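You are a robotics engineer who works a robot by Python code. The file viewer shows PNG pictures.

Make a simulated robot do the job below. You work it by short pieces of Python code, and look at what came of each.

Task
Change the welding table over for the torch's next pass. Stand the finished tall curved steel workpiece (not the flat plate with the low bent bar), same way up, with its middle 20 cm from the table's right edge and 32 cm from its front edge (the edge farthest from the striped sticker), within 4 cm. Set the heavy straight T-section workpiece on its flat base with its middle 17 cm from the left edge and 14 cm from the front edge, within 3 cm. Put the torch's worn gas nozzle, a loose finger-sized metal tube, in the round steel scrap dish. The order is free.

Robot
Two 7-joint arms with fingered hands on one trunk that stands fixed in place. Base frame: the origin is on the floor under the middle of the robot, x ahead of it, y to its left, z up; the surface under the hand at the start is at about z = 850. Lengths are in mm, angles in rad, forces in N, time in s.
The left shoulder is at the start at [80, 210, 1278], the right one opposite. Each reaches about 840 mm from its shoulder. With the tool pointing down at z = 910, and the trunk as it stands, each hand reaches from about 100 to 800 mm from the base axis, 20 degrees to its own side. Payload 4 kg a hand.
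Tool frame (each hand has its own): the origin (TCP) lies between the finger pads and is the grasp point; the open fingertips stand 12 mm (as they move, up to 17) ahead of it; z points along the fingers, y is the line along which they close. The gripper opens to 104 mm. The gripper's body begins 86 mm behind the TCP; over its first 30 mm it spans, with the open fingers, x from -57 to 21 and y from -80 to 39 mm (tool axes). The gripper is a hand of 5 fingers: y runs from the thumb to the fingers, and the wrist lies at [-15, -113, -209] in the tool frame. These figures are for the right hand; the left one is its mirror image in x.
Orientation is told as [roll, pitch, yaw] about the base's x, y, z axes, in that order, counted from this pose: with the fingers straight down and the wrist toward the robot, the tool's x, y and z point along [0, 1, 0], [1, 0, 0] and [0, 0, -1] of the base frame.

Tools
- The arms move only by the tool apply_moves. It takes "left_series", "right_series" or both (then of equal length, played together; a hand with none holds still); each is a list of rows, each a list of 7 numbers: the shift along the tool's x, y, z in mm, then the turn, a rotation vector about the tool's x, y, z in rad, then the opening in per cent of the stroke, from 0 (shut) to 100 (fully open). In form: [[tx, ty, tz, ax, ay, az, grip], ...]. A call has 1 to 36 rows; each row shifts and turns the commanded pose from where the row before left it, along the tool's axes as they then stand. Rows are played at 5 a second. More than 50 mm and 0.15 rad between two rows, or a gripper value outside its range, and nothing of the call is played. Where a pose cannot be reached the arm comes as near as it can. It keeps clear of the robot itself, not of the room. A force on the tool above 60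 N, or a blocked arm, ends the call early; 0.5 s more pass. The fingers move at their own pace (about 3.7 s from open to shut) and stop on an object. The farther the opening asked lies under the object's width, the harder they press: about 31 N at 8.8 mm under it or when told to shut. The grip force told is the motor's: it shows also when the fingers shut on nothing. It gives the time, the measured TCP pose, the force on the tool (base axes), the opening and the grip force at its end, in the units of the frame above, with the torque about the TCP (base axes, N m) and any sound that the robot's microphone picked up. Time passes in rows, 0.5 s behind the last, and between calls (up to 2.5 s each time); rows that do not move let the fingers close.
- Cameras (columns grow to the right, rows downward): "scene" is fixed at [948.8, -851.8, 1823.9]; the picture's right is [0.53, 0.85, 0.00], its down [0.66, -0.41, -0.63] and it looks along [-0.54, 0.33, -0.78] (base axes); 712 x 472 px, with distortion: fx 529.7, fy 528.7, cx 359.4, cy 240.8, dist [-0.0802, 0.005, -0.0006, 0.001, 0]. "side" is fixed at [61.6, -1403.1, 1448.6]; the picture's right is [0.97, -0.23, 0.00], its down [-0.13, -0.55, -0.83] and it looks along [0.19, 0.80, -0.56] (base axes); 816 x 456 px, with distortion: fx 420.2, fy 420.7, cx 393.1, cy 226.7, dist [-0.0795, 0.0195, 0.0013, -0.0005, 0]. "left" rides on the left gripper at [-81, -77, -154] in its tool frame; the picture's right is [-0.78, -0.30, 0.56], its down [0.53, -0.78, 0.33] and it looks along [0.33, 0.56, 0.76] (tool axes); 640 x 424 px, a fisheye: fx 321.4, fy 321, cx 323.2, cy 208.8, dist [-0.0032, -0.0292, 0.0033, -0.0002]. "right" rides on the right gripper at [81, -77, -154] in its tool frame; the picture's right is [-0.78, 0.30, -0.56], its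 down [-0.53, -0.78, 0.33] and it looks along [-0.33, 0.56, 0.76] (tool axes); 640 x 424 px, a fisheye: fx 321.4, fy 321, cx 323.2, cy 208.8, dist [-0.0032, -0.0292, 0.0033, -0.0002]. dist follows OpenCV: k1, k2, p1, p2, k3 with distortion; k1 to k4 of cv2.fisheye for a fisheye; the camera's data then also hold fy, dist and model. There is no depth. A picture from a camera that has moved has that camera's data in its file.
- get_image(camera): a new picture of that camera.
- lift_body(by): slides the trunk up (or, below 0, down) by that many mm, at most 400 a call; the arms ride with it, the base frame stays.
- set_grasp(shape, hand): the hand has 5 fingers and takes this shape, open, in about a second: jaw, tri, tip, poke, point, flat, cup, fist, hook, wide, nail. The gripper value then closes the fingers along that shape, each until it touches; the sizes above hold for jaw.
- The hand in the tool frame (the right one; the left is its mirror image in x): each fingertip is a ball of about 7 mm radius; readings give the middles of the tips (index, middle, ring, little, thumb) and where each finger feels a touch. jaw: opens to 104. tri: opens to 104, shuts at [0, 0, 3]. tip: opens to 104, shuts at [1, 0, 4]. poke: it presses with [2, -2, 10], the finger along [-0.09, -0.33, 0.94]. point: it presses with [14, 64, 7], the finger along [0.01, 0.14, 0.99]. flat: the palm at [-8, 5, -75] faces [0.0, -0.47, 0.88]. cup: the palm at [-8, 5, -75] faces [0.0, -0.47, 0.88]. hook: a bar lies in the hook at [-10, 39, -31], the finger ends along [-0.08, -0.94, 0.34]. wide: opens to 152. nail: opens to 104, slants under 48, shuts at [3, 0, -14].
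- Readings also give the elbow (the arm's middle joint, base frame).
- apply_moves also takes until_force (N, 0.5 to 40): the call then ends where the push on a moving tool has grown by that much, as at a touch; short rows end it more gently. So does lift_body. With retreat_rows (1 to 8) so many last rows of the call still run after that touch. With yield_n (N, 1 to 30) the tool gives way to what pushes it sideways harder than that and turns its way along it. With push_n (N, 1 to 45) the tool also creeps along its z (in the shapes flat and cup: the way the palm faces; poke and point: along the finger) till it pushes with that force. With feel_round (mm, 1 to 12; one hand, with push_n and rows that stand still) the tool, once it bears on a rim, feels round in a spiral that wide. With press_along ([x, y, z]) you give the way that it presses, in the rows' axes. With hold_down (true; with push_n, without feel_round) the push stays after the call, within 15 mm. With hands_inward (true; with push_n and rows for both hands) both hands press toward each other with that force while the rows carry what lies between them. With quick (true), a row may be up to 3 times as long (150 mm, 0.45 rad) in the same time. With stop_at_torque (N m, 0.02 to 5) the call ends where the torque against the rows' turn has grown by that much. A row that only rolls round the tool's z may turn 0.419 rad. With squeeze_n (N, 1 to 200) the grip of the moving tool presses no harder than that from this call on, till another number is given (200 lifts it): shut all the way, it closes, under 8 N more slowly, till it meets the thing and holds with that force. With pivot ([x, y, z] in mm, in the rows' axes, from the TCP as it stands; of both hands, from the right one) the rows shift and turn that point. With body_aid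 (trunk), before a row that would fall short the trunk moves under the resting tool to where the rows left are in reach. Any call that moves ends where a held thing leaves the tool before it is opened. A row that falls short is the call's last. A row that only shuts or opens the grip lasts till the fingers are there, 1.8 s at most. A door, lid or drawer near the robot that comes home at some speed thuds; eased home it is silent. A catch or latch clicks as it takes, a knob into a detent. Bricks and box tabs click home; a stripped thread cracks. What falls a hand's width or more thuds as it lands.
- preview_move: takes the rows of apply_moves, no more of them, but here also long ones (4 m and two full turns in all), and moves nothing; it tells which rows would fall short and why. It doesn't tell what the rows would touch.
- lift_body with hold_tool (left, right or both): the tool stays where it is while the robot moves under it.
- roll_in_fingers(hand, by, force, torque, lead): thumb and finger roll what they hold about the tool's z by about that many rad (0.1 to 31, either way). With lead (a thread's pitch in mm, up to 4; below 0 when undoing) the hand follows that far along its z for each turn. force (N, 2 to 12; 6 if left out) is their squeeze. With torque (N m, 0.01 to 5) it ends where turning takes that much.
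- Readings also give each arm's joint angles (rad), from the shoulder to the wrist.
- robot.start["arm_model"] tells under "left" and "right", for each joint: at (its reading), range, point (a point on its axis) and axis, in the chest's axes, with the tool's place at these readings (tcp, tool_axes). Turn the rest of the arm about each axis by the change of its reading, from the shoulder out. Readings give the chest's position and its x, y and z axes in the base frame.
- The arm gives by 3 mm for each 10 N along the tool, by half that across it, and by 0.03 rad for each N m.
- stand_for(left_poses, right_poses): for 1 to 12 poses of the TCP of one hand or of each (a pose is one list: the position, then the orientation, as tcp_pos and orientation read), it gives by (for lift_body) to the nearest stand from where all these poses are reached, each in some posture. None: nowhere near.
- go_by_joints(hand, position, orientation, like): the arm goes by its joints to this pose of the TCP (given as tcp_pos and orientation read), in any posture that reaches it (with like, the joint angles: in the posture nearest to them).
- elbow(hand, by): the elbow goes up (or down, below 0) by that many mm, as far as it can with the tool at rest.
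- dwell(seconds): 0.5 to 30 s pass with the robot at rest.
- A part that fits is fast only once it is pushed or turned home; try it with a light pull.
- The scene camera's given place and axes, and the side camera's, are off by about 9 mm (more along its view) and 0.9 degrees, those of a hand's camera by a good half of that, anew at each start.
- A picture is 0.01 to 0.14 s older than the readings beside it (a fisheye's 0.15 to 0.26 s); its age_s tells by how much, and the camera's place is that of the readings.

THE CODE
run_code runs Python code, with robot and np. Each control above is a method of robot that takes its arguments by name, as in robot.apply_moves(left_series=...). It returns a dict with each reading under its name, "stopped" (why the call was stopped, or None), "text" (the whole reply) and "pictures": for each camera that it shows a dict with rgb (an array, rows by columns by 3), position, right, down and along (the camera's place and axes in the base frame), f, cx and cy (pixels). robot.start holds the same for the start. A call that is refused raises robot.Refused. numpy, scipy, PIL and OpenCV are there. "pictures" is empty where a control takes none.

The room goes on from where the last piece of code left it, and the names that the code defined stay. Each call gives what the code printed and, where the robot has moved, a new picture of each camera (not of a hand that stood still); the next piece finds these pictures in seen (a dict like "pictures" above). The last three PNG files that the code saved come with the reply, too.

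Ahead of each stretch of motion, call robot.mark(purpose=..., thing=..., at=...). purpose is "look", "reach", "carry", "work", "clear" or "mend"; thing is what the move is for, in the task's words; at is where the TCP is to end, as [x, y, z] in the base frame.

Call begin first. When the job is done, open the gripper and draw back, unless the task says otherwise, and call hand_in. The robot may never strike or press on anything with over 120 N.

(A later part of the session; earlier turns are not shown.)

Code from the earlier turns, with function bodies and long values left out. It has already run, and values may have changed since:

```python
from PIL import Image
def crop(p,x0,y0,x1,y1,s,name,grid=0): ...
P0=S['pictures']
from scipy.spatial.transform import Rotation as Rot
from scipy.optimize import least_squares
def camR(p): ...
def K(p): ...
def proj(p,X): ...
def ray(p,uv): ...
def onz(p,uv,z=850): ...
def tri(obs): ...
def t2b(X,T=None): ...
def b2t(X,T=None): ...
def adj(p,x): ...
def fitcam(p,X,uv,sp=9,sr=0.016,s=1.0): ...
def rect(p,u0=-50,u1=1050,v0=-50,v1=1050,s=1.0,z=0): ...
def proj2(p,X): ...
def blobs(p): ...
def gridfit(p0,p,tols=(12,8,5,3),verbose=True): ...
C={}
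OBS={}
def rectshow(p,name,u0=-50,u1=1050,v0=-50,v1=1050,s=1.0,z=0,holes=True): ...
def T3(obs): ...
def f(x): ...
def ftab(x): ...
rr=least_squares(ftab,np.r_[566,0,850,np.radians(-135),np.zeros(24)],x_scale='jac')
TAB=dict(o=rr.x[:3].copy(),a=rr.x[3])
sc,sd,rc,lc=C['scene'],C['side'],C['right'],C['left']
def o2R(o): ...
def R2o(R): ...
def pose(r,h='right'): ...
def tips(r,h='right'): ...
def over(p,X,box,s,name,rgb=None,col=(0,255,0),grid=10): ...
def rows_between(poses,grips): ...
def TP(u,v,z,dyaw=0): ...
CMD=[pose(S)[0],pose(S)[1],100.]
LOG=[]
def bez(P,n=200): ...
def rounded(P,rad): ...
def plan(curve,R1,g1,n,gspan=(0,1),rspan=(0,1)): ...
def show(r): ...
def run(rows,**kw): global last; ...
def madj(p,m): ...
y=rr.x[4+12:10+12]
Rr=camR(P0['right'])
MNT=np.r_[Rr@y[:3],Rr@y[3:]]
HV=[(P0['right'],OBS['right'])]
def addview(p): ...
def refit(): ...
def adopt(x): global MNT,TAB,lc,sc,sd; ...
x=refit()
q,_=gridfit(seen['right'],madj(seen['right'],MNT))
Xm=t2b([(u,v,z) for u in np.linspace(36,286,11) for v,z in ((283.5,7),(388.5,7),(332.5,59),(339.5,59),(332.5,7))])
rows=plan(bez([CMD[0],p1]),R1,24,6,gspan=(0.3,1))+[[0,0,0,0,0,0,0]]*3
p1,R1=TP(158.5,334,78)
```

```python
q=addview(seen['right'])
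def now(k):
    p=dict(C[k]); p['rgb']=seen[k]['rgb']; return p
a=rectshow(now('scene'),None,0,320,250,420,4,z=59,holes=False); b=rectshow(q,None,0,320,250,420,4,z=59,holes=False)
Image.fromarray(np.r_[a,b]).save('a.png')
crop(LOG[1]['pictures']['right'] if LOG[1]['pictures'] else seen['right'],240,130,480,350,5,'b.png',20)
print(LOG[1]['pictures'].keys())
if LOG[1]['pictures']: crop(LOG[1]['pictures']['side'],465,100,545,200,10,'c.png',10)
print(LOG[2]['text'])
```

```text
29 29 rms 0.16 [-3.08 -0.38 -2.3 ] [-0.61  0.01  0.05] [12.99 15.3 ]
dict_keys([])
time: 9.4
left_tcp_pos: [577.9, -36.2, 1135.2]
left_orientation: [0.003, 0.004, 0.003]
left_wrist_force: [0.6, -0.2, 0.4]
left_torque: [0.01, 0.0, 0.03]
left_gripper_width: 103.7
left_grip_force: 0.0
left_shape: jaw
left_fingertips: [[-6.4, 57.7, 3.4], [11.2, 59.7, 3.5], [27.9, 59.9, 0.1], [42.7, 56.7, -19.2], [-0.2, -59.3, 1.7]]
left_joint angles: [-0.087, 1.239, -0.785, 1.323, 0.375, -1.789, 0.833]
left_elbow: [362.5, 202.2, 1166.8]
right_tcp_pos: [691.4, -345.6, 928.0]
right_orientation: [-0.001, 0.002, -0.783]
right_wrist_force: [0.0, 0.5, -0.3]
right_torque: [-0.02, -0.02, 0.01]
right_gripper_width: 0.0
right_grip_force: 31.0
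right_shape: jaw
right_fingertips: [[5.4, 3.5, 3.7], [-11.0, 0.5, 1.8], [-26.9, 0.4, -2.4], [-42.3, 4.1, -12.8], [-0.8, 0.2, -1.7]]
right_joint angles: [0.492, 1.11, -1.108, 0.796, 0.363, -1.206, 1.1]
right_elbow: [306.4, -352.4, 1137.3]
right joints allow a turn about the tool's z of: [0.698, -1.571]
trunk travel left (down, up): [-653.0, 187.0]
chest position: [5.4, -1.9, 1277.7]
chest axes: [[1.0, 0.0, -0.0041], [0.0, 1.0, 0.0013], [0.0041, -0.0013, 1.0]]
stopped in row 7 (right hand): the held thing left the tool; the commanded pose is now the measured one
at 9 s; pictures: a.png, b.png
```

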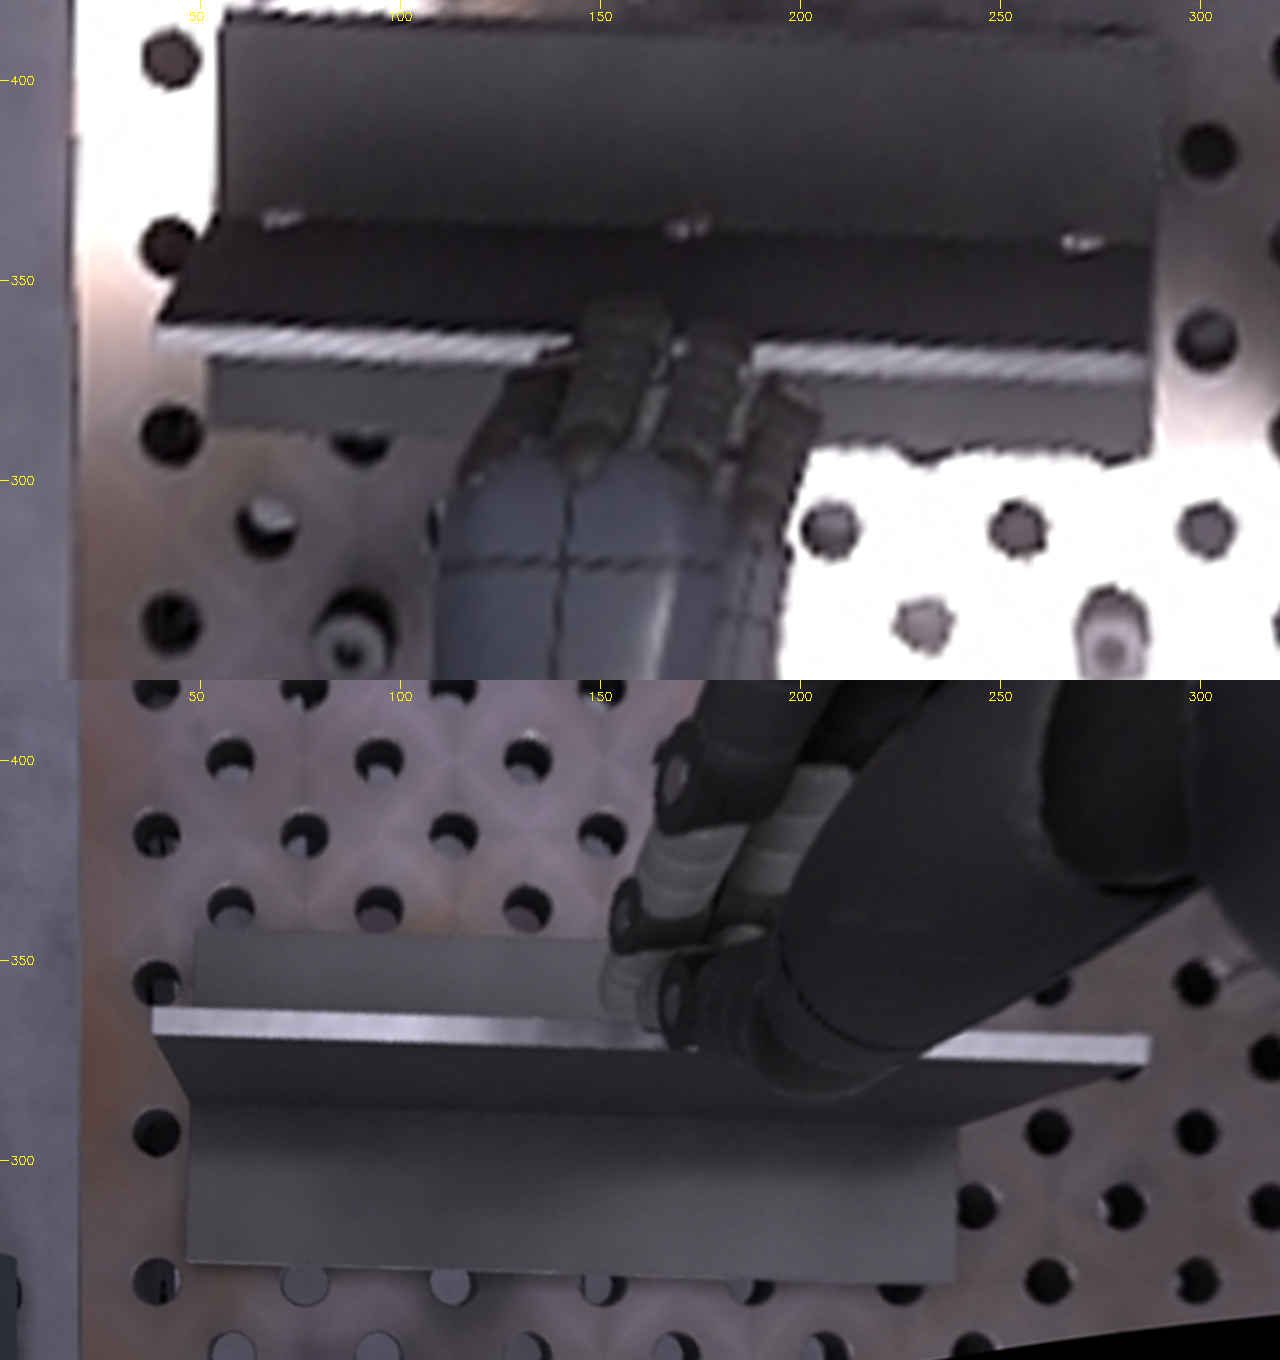

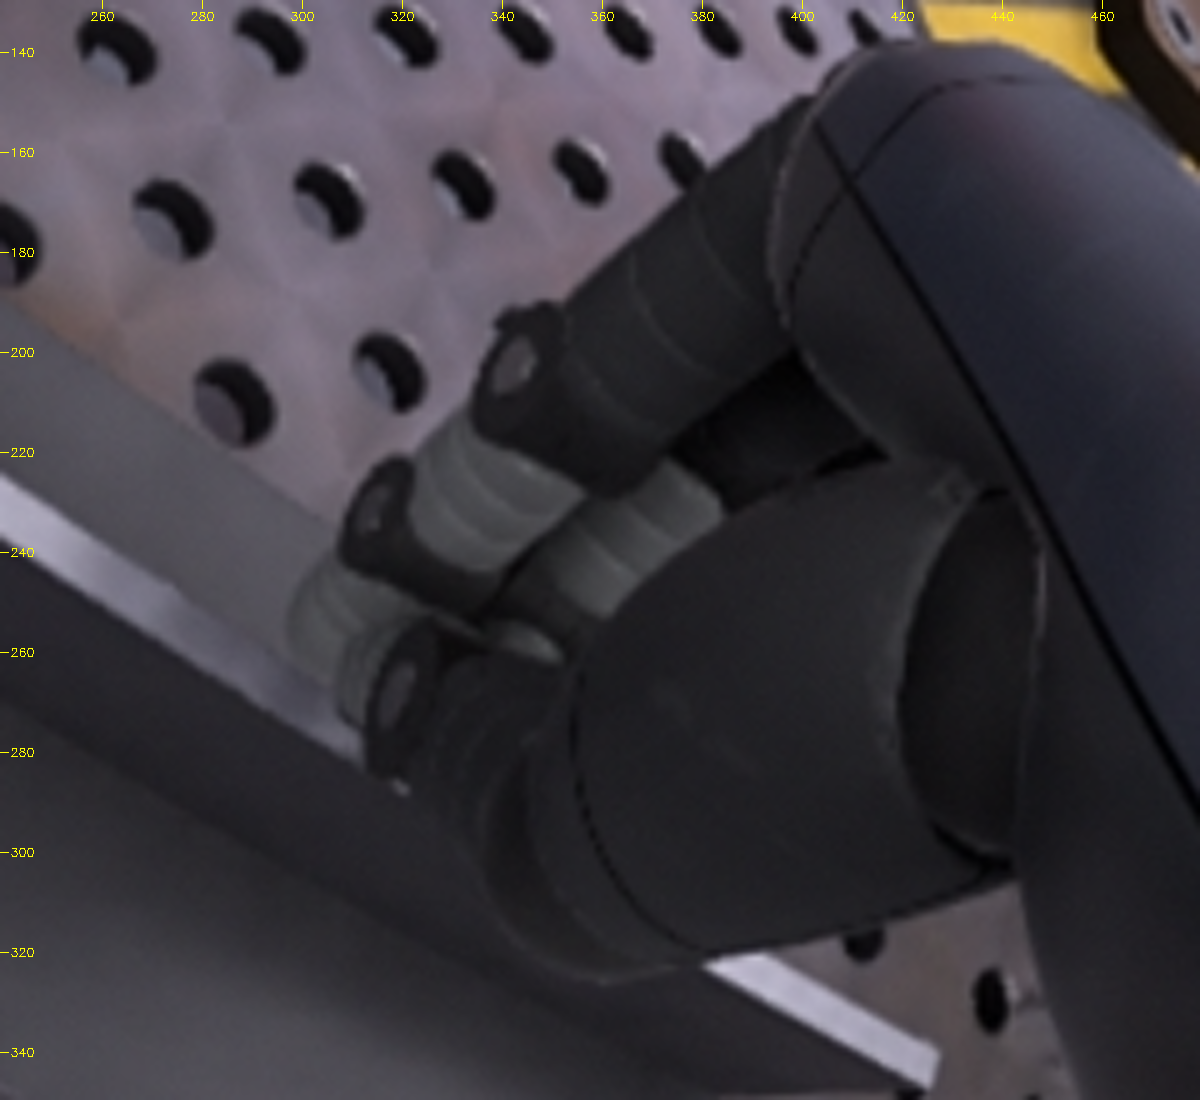

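```python
def RT(yaw=0,ty=0,tx=0):
    Rt=Rot.from_euler('z',TAB['a']).as_matrix()
    return Rt@Rot.from_euler('ZYX',np.radians([yaw,ty,tx])).as_matrix()@Rt.T@TP(0,0,0)[1]
def fl(p): return [float(x) for x in p]
PINS=np.array([(75,225),(275,225),(25,175),(375,175),(425,225),(625,225),(725,175),(975,175)],float)
from scipy.optimize import minimize_scalar
def trail(G,phi,L,b=52.5):
    # tail = G + L*(cos,sin) (L<0: tail on the left)
    out=[phi]
    def cs(g,f):
        e=np.array([np.cos(f),np.sin(f)]);n=np.array([-e[1],e[0]]); return np.array([g+L*e+b*n,g+L*e-b*n])
    for g0,g1 in zip(G[:-1],G[1:]):
        c0=cs(g0,out[-1]); out.append(minimize_scalar(lambda f:np.linalg.norm(cs(g1,f)-c0,axis=1).sum(),bounds=(out[-1]-.1,out[-1]+.1),method='bounded',options=dict(xatol=1e-8)).x)
    return np.array(out)
def clear(c,f):
    d=(PINS[:4]-c)@np.array([[np.cos(f),-np.sin(f)],[np.sin(f),np.cos(f)]]); e=np.abs(d)-[125,52.5]
    return np.linalg.norm(np.maximum(e,0),axis=1)+np.minimum(e.max(1),0)-11
for mid,end in [((30,250),(118,160)),((25,260),(118,158)),((20,265),(120,158))]:
    G=bez([(76,334),mid,end],100); ph=trail(G,np.radians(-1.8),212); e=np.array([np.cos(ph[-1]),np.sin(ph[-1])])
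    print(np.degrees(ph[-1]),'tail',G[-1]+212*e,'head',G[-1]-38*e,clear(G[-1]+87*e,ph[-1]))
G=bez([(76,334),(25,260),(118,158)],100); ph=trail(G,np.radians(-1.8),212)
W=[(CMD[0],CMD[1]),(t2b([76,336.5,80]),RT(0,15)),(t2b([76,336.5,27]),RT(0,15))]+[(t2b([*G[i],55]),RT(np.degrees(ph[i])+1.8,21)) for i in range(0,100,11)]
pv=robot.preview_move(right_series=rows_between(W,[20]*len(W))); print(pv['text'])
if pv['text'].startswith('every row is in reach'):
    p1=t2b([76,336.5,27])
    robot.mark(purpose='mend',thing='heavy straight T-section workpiece',at=fl(p1))
    rows=plan(bez([CMD[0],t2b([130,335,95]),t2b([76,336,105]),t2b([76,336.5,75]),p1]),RT(0,15),30,13,gspan=(0,0.05),rspan=(0.05,0.75))
    r=run(rows+[[0,0,0,0,0,0,0]]*3)
```

```text
47.491202016056704 tail [261.25 316.28] head [ 92.32 131.99] [ 12.12   8.32  18.6  115.82]
48.00703378747362 tail [259.84 315.56] head [ 92.58 129.76] [ 13.28   8.36  19.3  116.14]
48.39301919051146 tail [260.77 316.52] head [ 94.77 129.59] [ 14.64   7.91  21.29 115.88]
every row is in reach
right fingertips at the last pose, as now bent (base frame): [[598.0, -185.0, 905.0], [595.0, -201.0, 901.0], [597.0, -218.0, 899.0], [602.0, -236.0, 903.0], [594.0, -193.0, 907.0]]
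max step 15.3 0.043
time: 14.7
right_tcp_pos: [751.0, -290.1, 879.7]
right_orientation: [0.264, -0.008, -0.774]
right_wrist_force: [2.2, -1.9, -0.8]
right_mean force: [1.64, -1.74, -0.05]
right_torque: [-0.04, -0.1, 0.22]
right_gripper_width: 0.0
right_grip_force: 30.4
right_shape: jaw
right_fingertips: [[5.9, 6.1, 3.8], [-13.2, 5.1, 4.1], [-27.7, 5.1, 0.1], [-42.5, 3.3, -12.0], [0.5, -10.2, 1.7]]
right_touch: [[6.1, 1.6, 3.9], [-13.2, 0.4, 5.0], [-28.0, -0.7, -0.3], [-42.3, 0.2, -11.5], [-0.5, -5.3, 1.8]]
right_joint angles: [0.3, 1.08, -0.997, 0.475, 0.375, -0.805, 1.203]
right_elbow: [326.0, -302.6, 1127.5]
right joints allow a turn about the tool's z of: [0.349, -0.524]
chest position: [5.4, -1.7, 1277.7]
table tcp [ 77.05 337.21  28.35] cmd [ 76.  336.5  27. ]
at 15 s; pictures: scene, right, side
```

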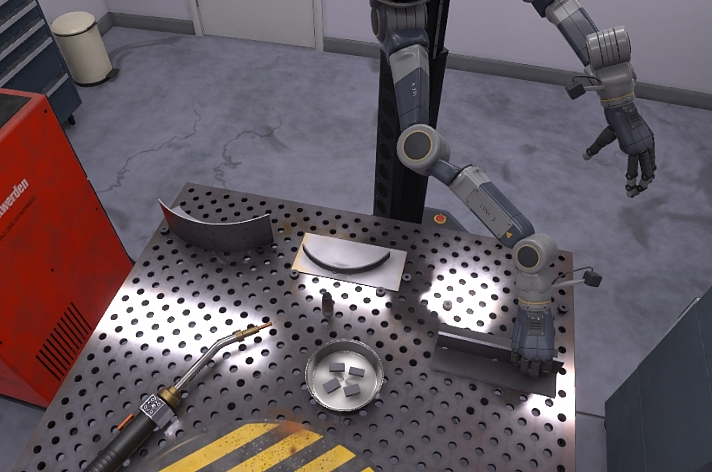

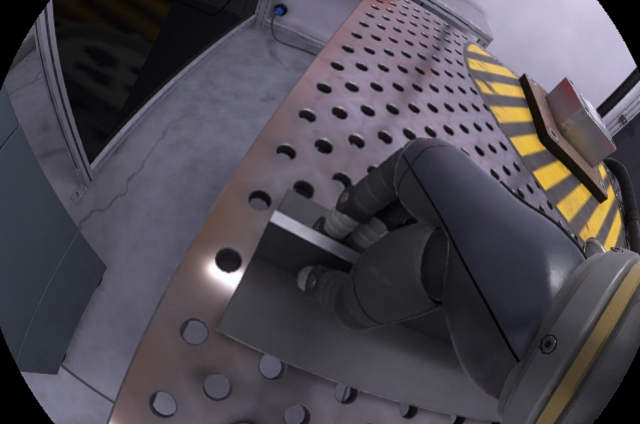

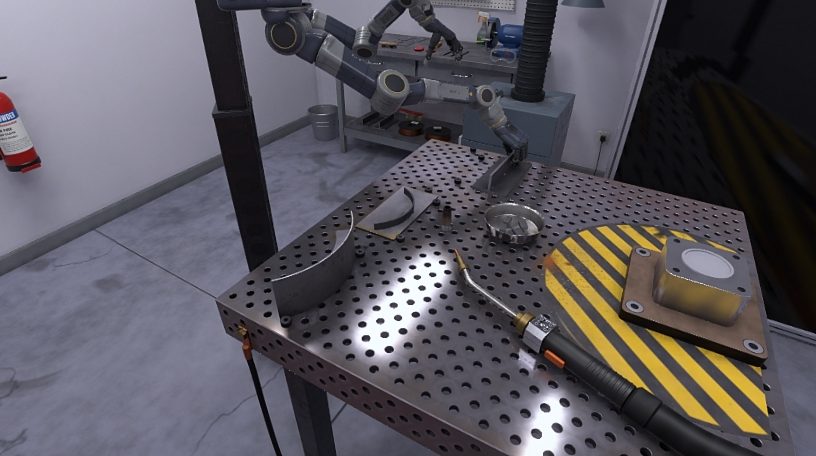

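```python
robot.mark(purpose='carry',thing='heavy straight T-section workpiece',at=fl(t2b([116,159,28])))
r=run(plan(bez([CMD[0],t2b([79,334,53])]),RT(0,20.5),0,8))
```

```text
max step 4.8 0.018
time: 16.9
right_tcp_pos: [747.1, -289.7, 903.1]
right_orientation: [0.354, 0.003, -0.783]
right_wrist_force: [-0.2, -2.7, -13.7]
right_torque: [-0.06, -0.05, 0.15]
right_gripper_width: 0.0
right_grip_force: 31.2
right_shape: jaw
right_fingertips: [[5.5, 4.3, 4.1], [-9.5, 4.9, 4.3], [-27.1, 4.7, 0.0], [-43.3, 5.5, -11.6], [0.5, -10.2, 1.7]]
right_touch: [[4.7, 1.1, 3.6], [-9.5, 0.5, 4.8], [-27.6, -0.4, 0.9], [-43.4, 0.1, -12.1], [0.2, -5.7, 1.3]]
right_joint angles: [0.415, 1.044, -1.014, 0.67, 0.394, -0.845, 1.236]
right_elbow: [306.0, -326.7, 1115.9]
right joints allow a turn about the tool's z of: [0.524, -0.524]
chest position: [7.1, -2.6, 1277.3]
table tcp [ 79.52 334.17  51.75] cmd [ 79. 334.  53.]
at 17 s; pictures: scene, right, side
```

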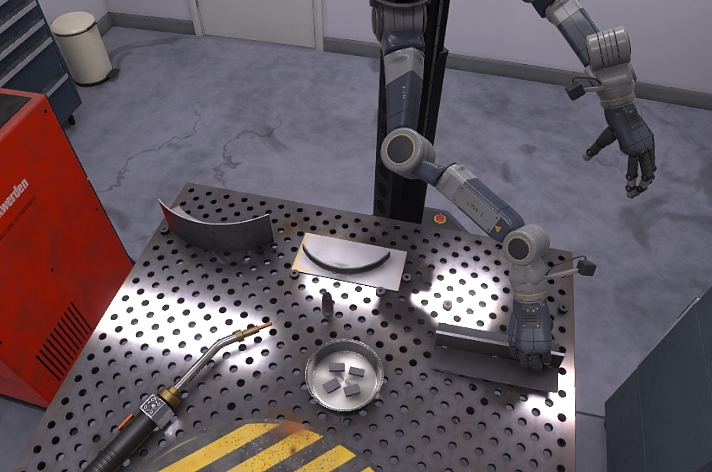

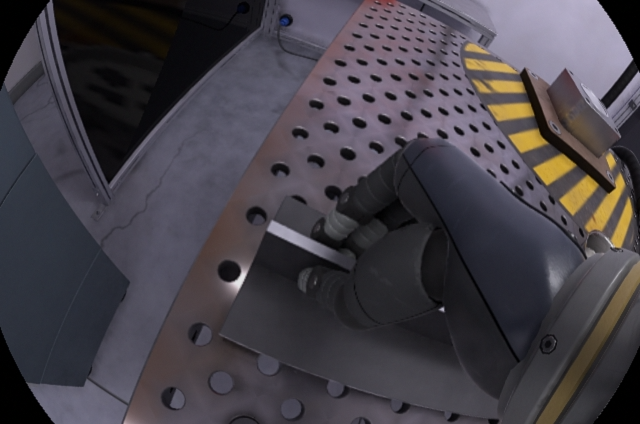

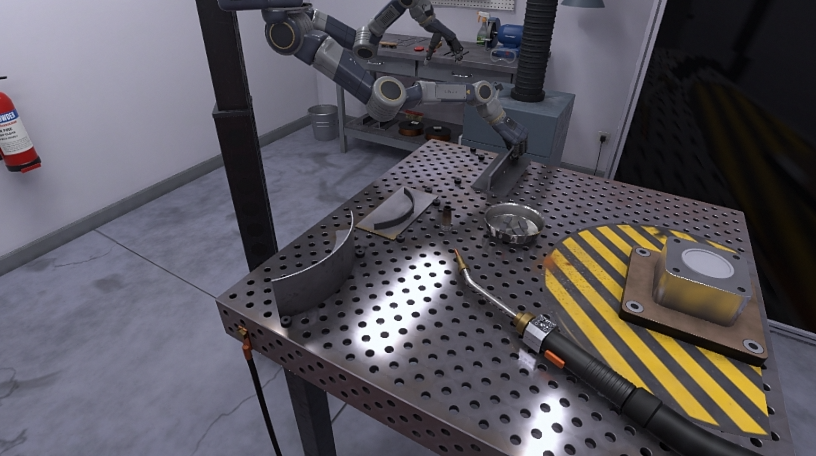

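```python
q=addview(seen['right'])
def Tpts(x,P):
    return t2b(np.array(P,float)@Rot.from_euler('ZYX',np.radians(x[3:6])).as_matrix().T+x[:3])
TM=[(s,v,z) for s in np.linspace(-125,125,6) for v,z in ((-52.5,7),(52.5,7),(0,59))]
x0=np.array([163,330,12,-1,5.5,0])
over(q,Tpts(x0,TM),(190,170,520,424),4,'a.png',grid=20)
over(now('scene'),Tpts(x0,TM),(420,300,580,410),8,'b.png')
over(now('side'),Tpts(x0,TM),(455,120,555,210),10,'c.png')
```

```text
8 8 rms 0.22 [-0.74 -0.5  -3.68] [-0.2   0.34  0.02] [12.93 15.45]
at 17 s; pictures: a.png, b.png, c.png
```

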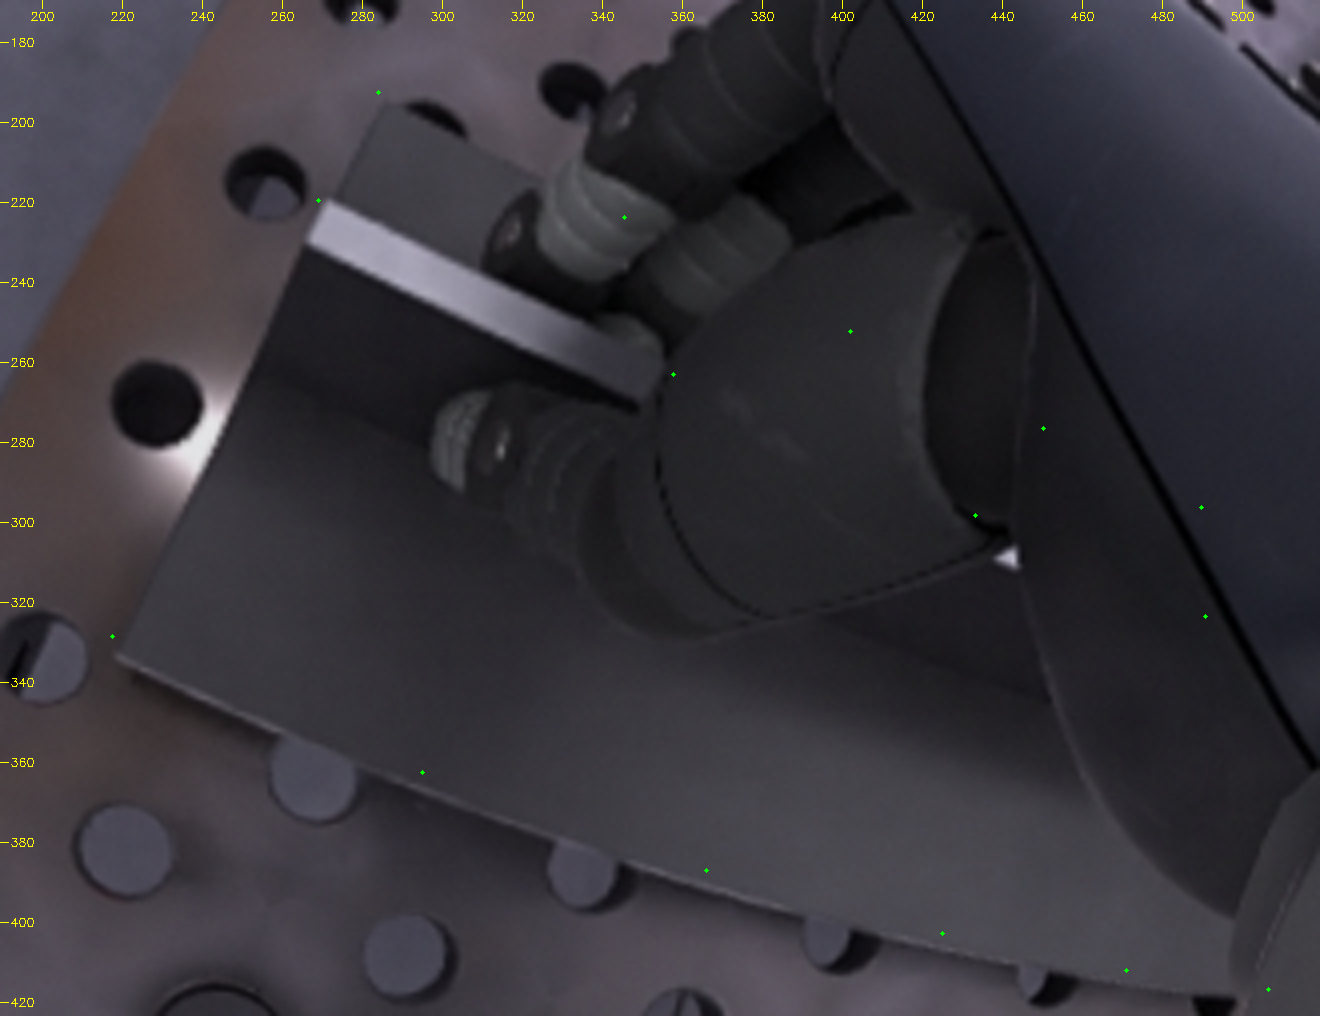

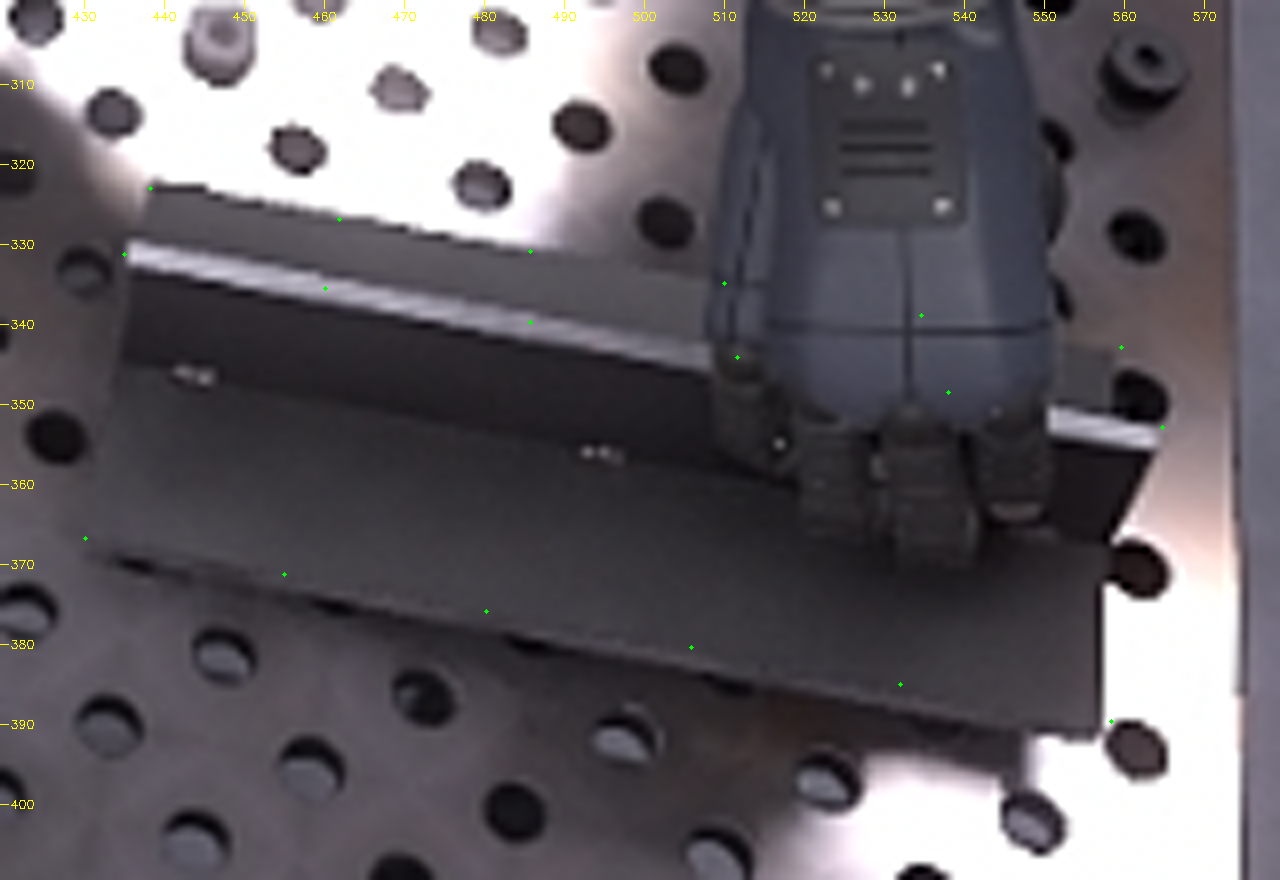

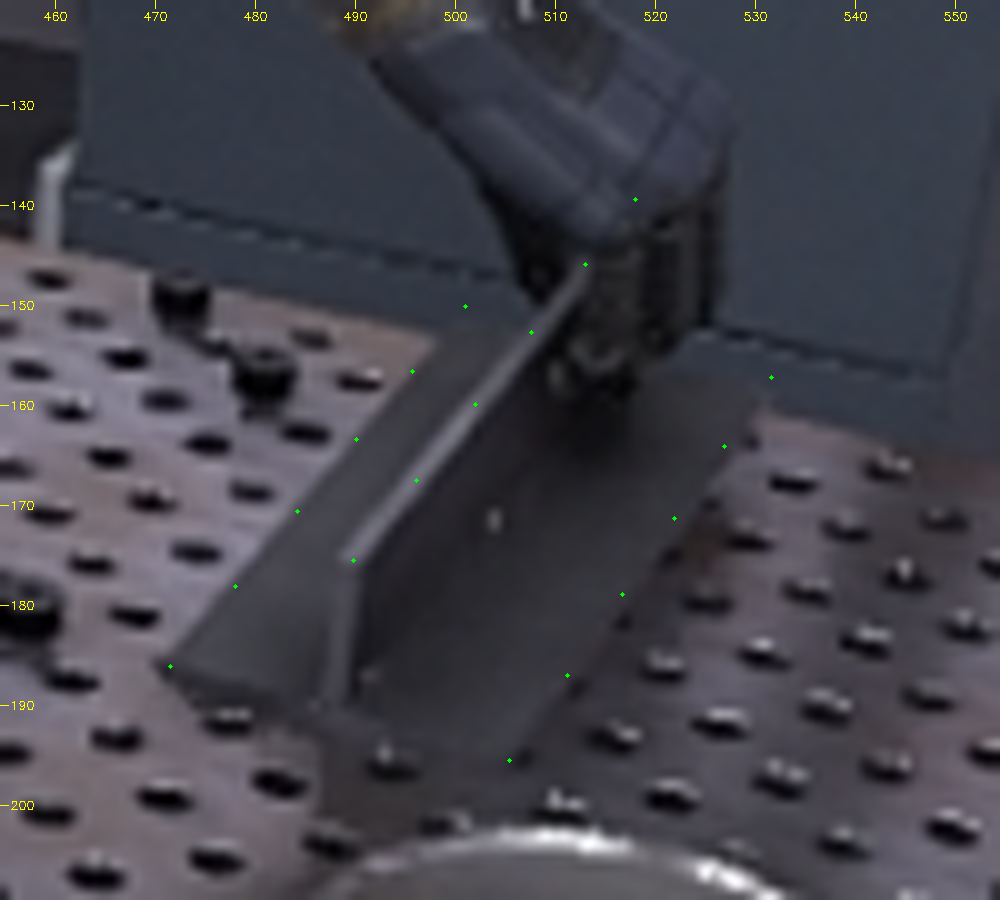

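```python
G=bez([(79,331.3),(25,258),(118,160)],100); ph=trail(G,np.radians(-1.4),209); e=np.array([np.cos(ph[-1]),np.sin(ph[-1])])
print(np.degrees(ph[-1]),'tail',G[-1]+209*e,clear(G[-1]+84*e,ph[-1]))
def swing(G,ph,n,zf,tyf,dy,off=2.7):
    L=np.r_[0,np.cumsum(np.linalg.norm(np.diff(G,axis=0),axis=1))]; t=np.arange(1,n+1)/n; s=t*t*(3-2*t)
    W=[(CMD[0],CMD[1])]
    for si in s:
        g=np.array([np.interp(si*L[-1],L,G[:,i]) for i in range(2)]); f=np.interp(si*L[-1],L,ph)
        g=g+off*np.array([-np.sin(f),np.cos(f)])
        W.append((t2b([*g,zf(si)]),RT(np.degrees(f)+dy,tyf(si))))
    return rows_between(W,[0]*n)
rows=swing(G,ph,18,lambda s:53+7*min(1,s/0.15),lambda s:20.5+1.3*min(1,s/0.15),1.4)
pv=robot.preview_move(right_series=rows); print(pv['text'])
if pv['text'].startswith('every row is in reach') and clear(G[-1]+84*e,ph[-1]).min()>6: r=run(rows)
```

```text
47.79873395526845 tail [258.39 314.83] [ 12.02   9.14  17.42 116.81]
every row is in reach
right fingertips at the last pose, as now bent (base frame): [[603.0, -187.0, 909.0], [604.0, -201.0, 904.0], [605.0, -218.0, 901.0], [607.0, -237.0, 906.0], [588.0, -193.0, 909.0]]
time: 21.0
right_tcp_pos: [597.4, -194.3, 912.0]
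right_orientation: [0.384, -0.004, 0.077]
right_wrist_force: [0.4, 1.3, -13.5]
right_torque: [0.0, -0.12, 0.14]
right_gripper_width: 0.0
right_grip_force: 30.9
right_shape: jaw
right_fingertips: [[5.5, 4.3, 4.1], [-10.9, 5.0, 4.1], [-27.9, 4.7, 0.1], [-42.4, 4.8, -12.0], [0.7, -10.2, 1.9]]
right_touch: [[4.9, 1.9, 4.2], [-10.8, 0.9, 3.5], [-26.7, 0.3, 0.1], [-41.7, -0.4, -11.7], [0.7, -5.7, 1.4]]
right_joint angles: [0.867, 0.801, -1.19, 1.318, 0.962, -0.944, 0.243]
right_elbow: [202.9, -385.1, 1061.9]
right joints allow a turn about the tool's z of: [2.269, -1.396]
chest position: [4.2, -0.9, 1277.2]
table tcp [117.74 160.82  60.65] cmd [116.   161.81  60.  ]
at 21 s; pictures: scene, right, side
```

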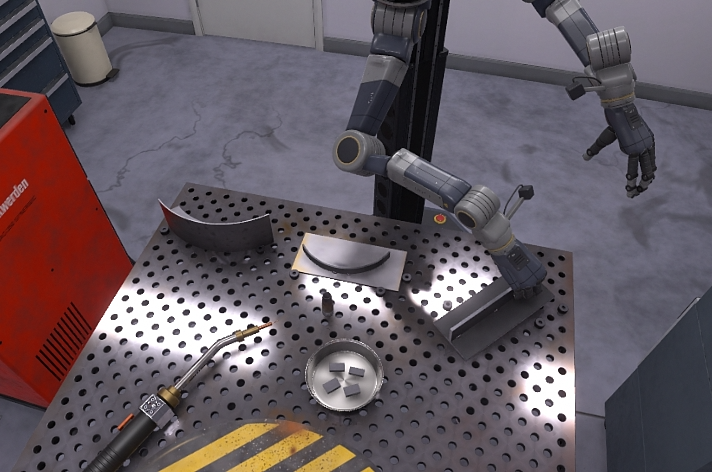

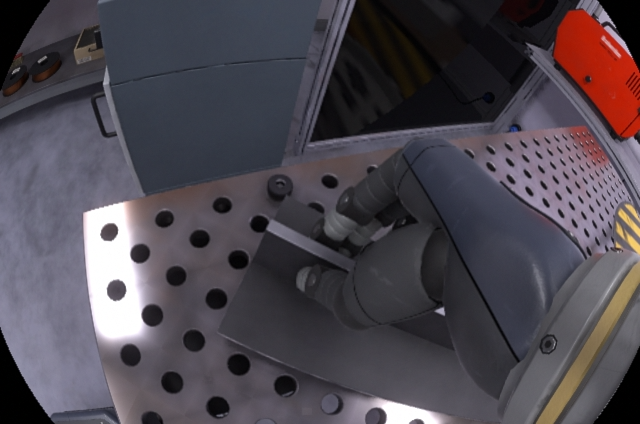

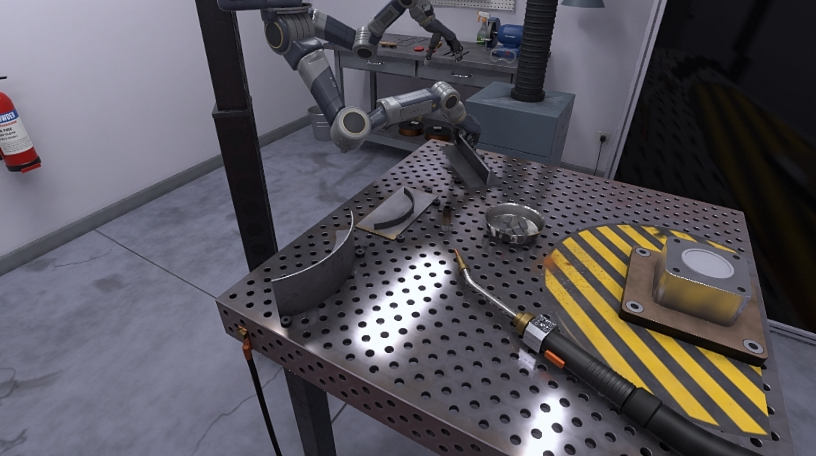

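```python
q=addview(seen['right'])
x0=np.array([174.5,222.5,15,47.8,6.8,0])
over(q,Tpts(x0,TM),(190,160,520,424),3,'a.png',grid=20)
over(now('scene'),Tpts(x0,TM),(420,260,580,370),8,'b.png')
```

```text
16 16 rms 0.22 [ 1.65  0.83 -4.23] [-0.82 -0.12 -0.1 ] [14.82 15.26]
at 21 s; pictures: a.png, b.png
```

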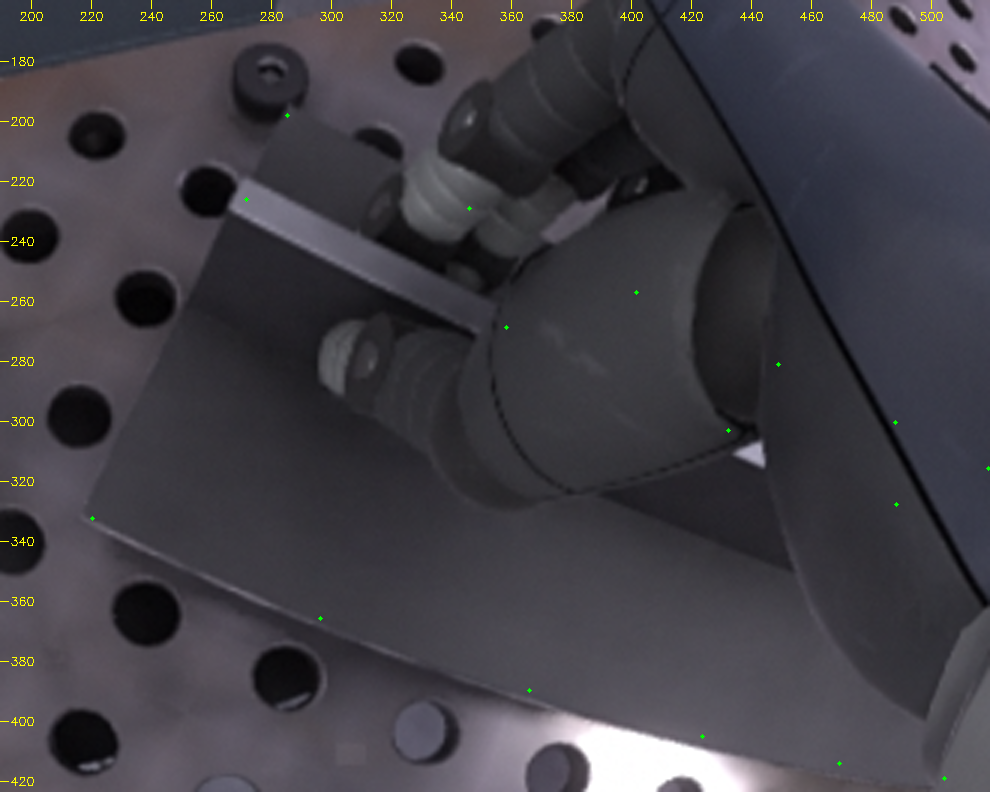

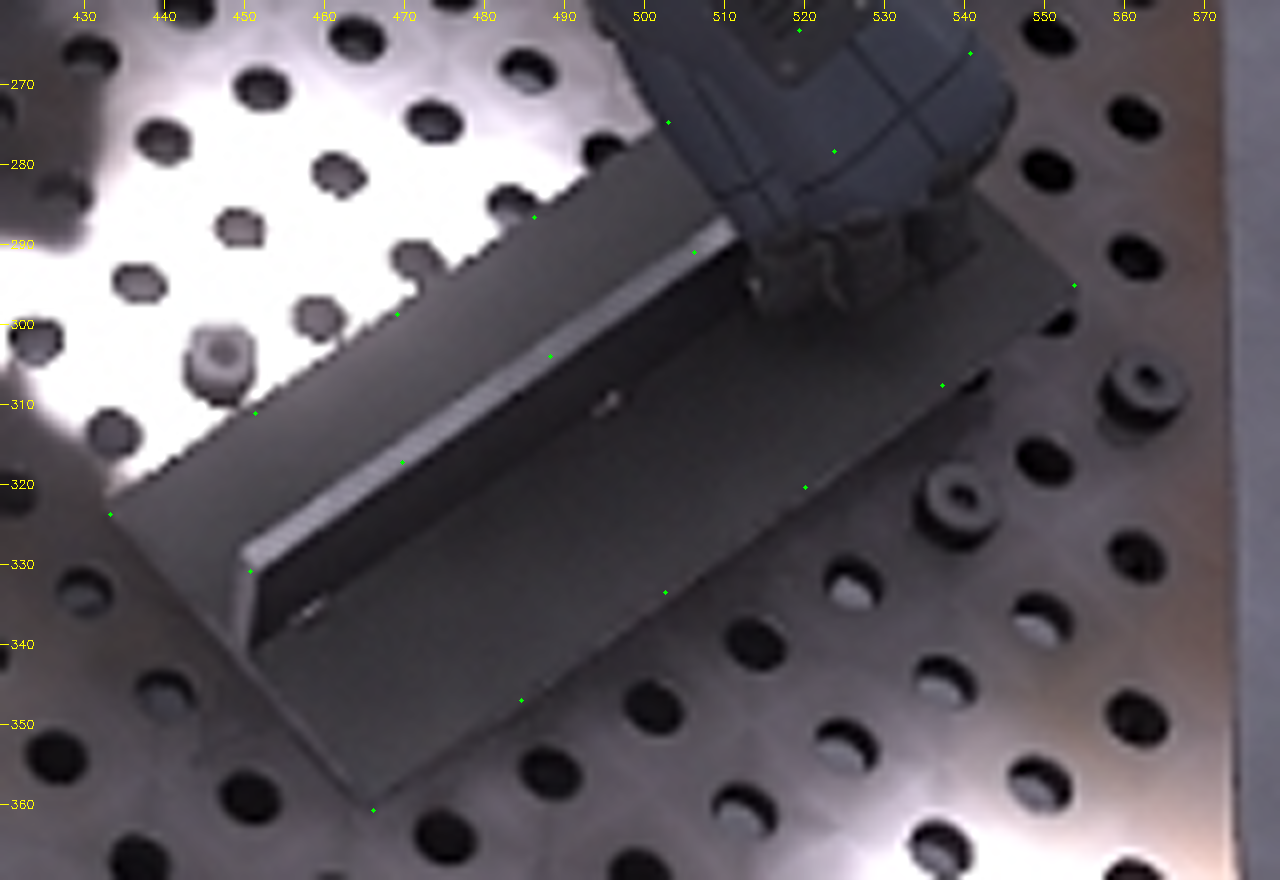

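```python
r=run(plan(bez([CMD[0],t2b([113.5,159.3,33.5])]),RT(49.2,15),0,7))
```

```text
max step 5.7 0.025
time: 22.9
right_tcp_pos: [600.6, -189.9, 888.1]
right_orientation: [0.266, -0.003, 0.075]
right_wrist_force: [2.3, 1.1, -7.8]
right_torque: [-0.01, -0.14, 0.2]
right_gripper_width: 0.0
right_grip_force: 30.6
right_shape: jaw
right_fingertips: [[5.5, 4.3, 4.1], [-13.9, 4.8, 3.5], [-27.5, 4.7, -0.3], [-43.1, 4.4, -12.0], [0.7, -10.2, 1.9]]
right_touch: [[6.8, 1.0, 4.1], [-14.0, 0.4, 4.5], [-26.2, 1.7, -0.7], [-43.5, -1.7, -11.7], [1.1, -6.3, 1.1]]
right_joint angles: [0.824, 0.785, -1.234, 1.306, 0.799, -0.918, 0.314]
right_elbow: [205.2, -377.7, 1062.2]
right joints allow a turn about the tool's z of: [2.269, -1.396]
chest position: [4.0, -0.8, 1277.3]
table tcp [112.37 159.98  36.75] cmd [113.5 159.3  33.5]
at 23 s; pictures: scene, right, side
```

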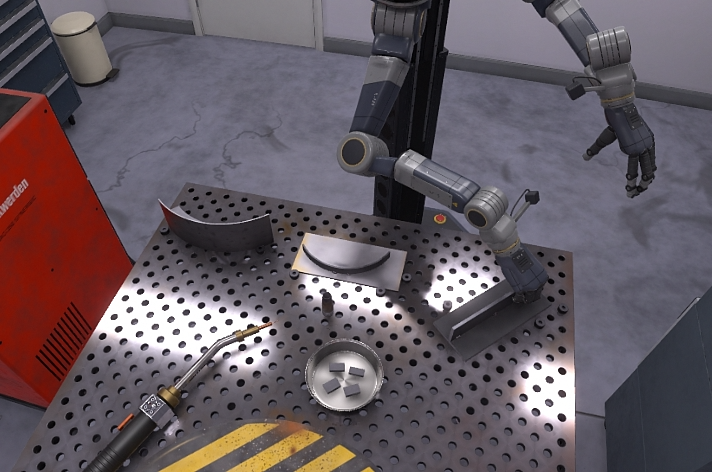

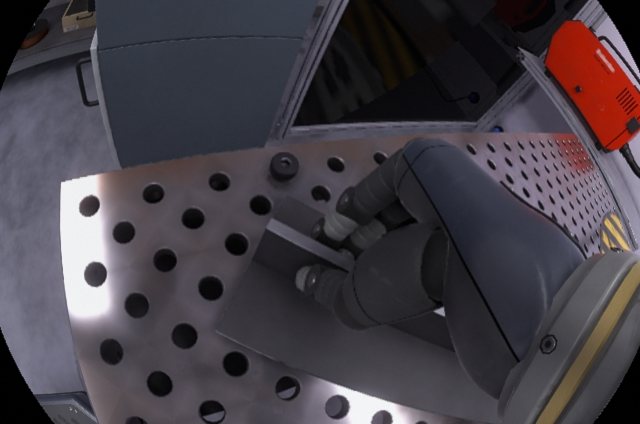

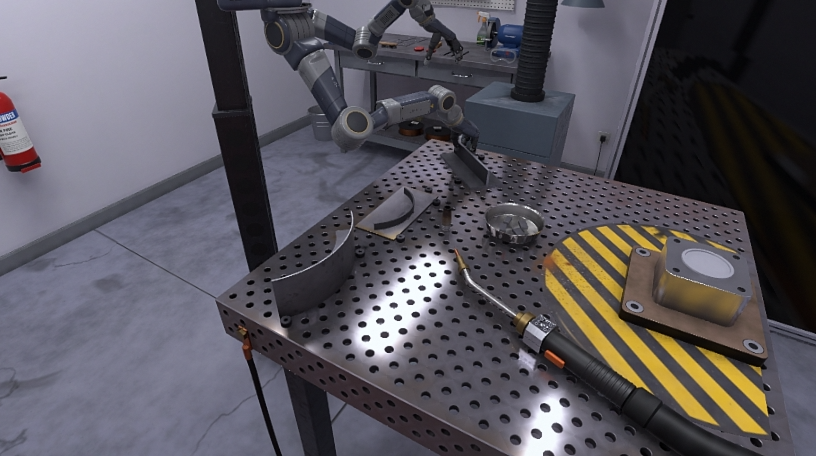

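```python
q=addview(seen['right'])
x0=np.array([173,220,0,47,0,0])
over(q,Tpts(x0,TM),(190,160,520,424),3,'a.png',grid=20)
over(now('scene'),Tpts(x0,TM),(420,260,580,370),8,'b.png')
f0=np.radians(47); G0=x0[:2]+80*np.array([np.cos(f0),np.sin(f0)])
def sim2(P,L=205):
    G=bez(P,100); ph=trail(G,f0,-L); E=np.c_[np.cos(ph),np.sin(ph)]; c=G-(L-125)*E
    # least distance from the tail at which a pin passes under the base
    m=[]
    for pn in PINS[:4]:
        d=pn-(G-L*E); s=(d*E).sum(1); w=np.abs(d[:,1]*E[:,0]-d[:,0]*E[:,1]); k=(w<65)&(s>-13)&(s<263)
        m.append(s[k].min()-11 if k.any() else np.nan)
    print('centre',c[-1],'phi',np.degrees(ph[-1]).round(1),'clear',clear(c[-1],ph[-1]),'under',np.array(m),'minclear',np.min([clear(a,b) for a,b in zip(c,ph)],0))
    return G,ph
for P in [[(290,265),(350,135),(256,138)],[(290,260),(350,125),(256,136)],[(295,260),(355,130),(255,138)],[(280,250),(340,120),(258,134)]]:
    sim2([G0]+P)
```

```text
16 16 rms 0.21 [ 1.95 -0.66 -3.59] [-0.73  0.01 -0.2 ] [15.07 15.53]
centre [176.02 136.33] phi 1.2 clear [27.26 23.08 14.18 63.75] under [   nan 174.16    nan    nan] minclear [ 11.58 -62.7   14.18   5.57]
centre [176.01 134.63] phi 1.0 clear [28.6  25.16 14.3  63.65] under [   nan 173.85    nan    nan] minclear [ 11.58 -62.53  14.3    7.37]
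centre [175.   137.16] phi 0.6 clear [25.4  23.28 13.6  64.38] under [   nan 170.25    nan    nan] minclear [ 11.58 -62.5   13.6    3.78]
centre [178.09 130.15] phi 2.8 clear [36.2  26.58 14.76 62.84] under [  nan 182.1   nan   nan] minclear [ 11.58 -58.03  14.76  15.25]
at 23 s; pictures: a.png, b.png
```

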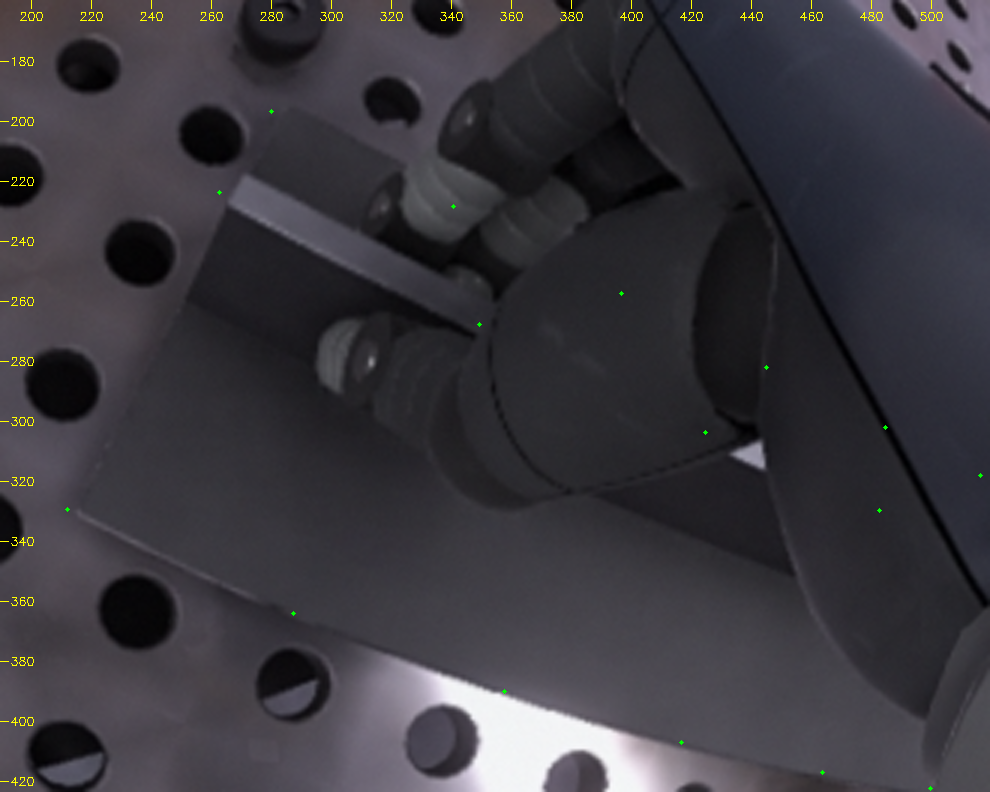

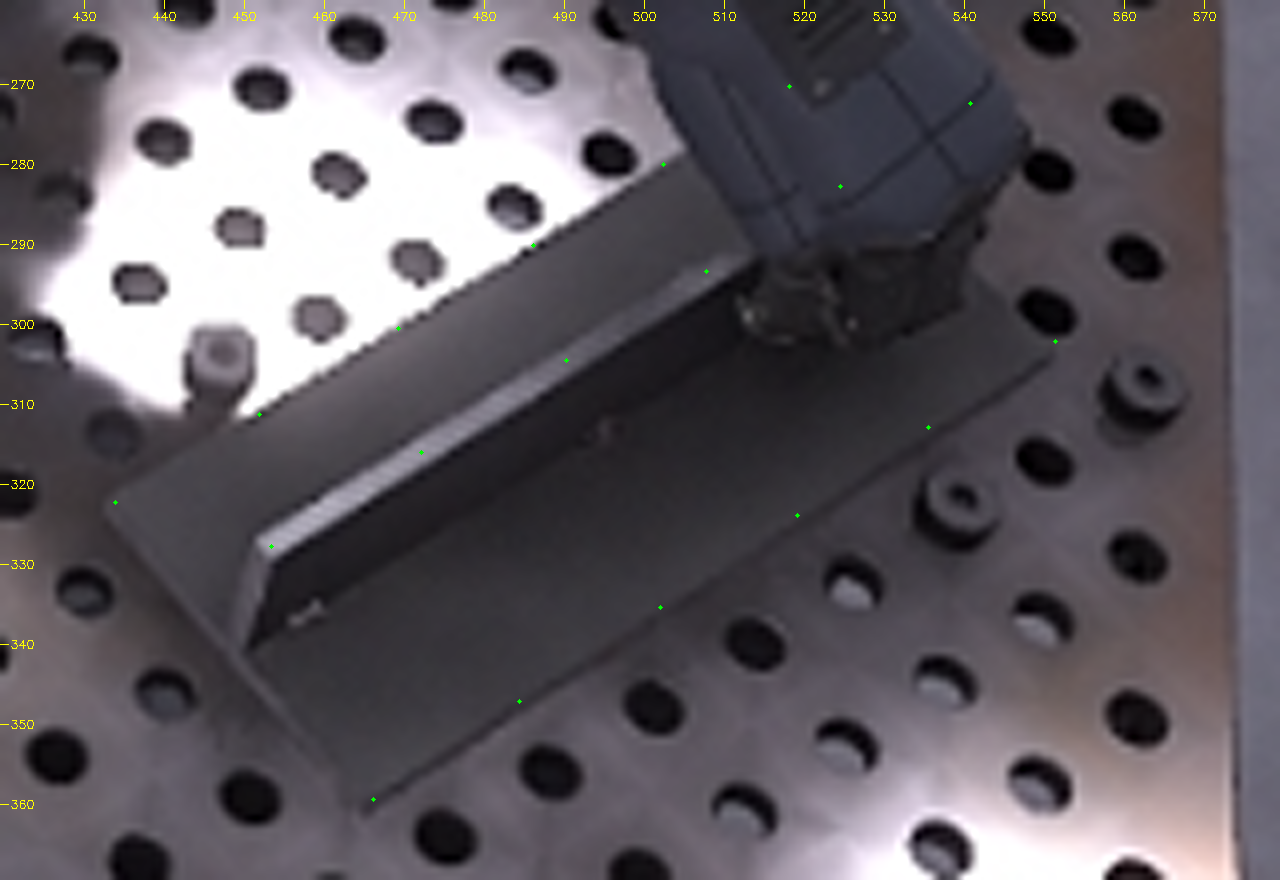

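```python
p1=t2b([226.2,280.9,25])
robot.mark(purpose='reach',thing='heavy straight T-section workpiece',at=fl(p1))
rows=[[0,0,0,0,0,0,30]]+plan(bez([CMD[0],t2b([170,220.3,40]),p1]),RT(48.5,8),30,9,gspan=(0,0.05))+[[0,0,0,0,0,0,0]]*3
pv=robot.preview_move(right_series=rows); print(pv['text'])
if pv['text'].startswith('every row is in reach'): r=run(rows)
```

```text
max step 27.6 0.02
every row is in reach
right fingertips at the last pose, as now bent (base frame): [[610.0, -349.0, 873.0], [611.0, -368.0, 870.0], [612.0, -382.0, 872.0], [612.0, -399.0, 882.0], [595.0, -355.0, 874.0]]
time: 29.1
right_tcp_pos: [604.9, -357.0, 875.5]
right_orientation: [0.143, -0.001, 0.065]
right_wrist_force: [-0.2, 0.6, -0.4]
right_mean force: [-1.05, -0.23, -0.01]
right_torque: [0.07, 0.04, 0.29]
right_gripper_width: 0.0
right_grip_force: 31.4
right_shape: jaw
right_fingertips: [[4.9, 3.8, 3.4], [-12.8, 4.3, 4.7], [-27.8, 3.9, 0.4], [-42.9, 3.5, -11.7], [0.2, -11.1, 3.0]]
right_touch: [[6.1, -0.9, 3.5], [-11.1, -0.5, 4.1], [-27.9, -0.7, 1.3], [-43.6, -1.8, -11.8], [0.0, -6.7, 2.7]]
right_joint angles: [0.988, 0.892, -1.19, 1.075, 1.031, -0.895, -0.133]
right_elbow: [190.7, -413.9, 1081.4]
right joints allow a turn about the tool's z of: [2.094, -1.047]
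chest position: [3.3, -2.4, 1276.2]
table tcp [227.61 281.06  24.15] cmd [226.2 280.9  25. ]
at 29 s; pictures: scene, right, side
```

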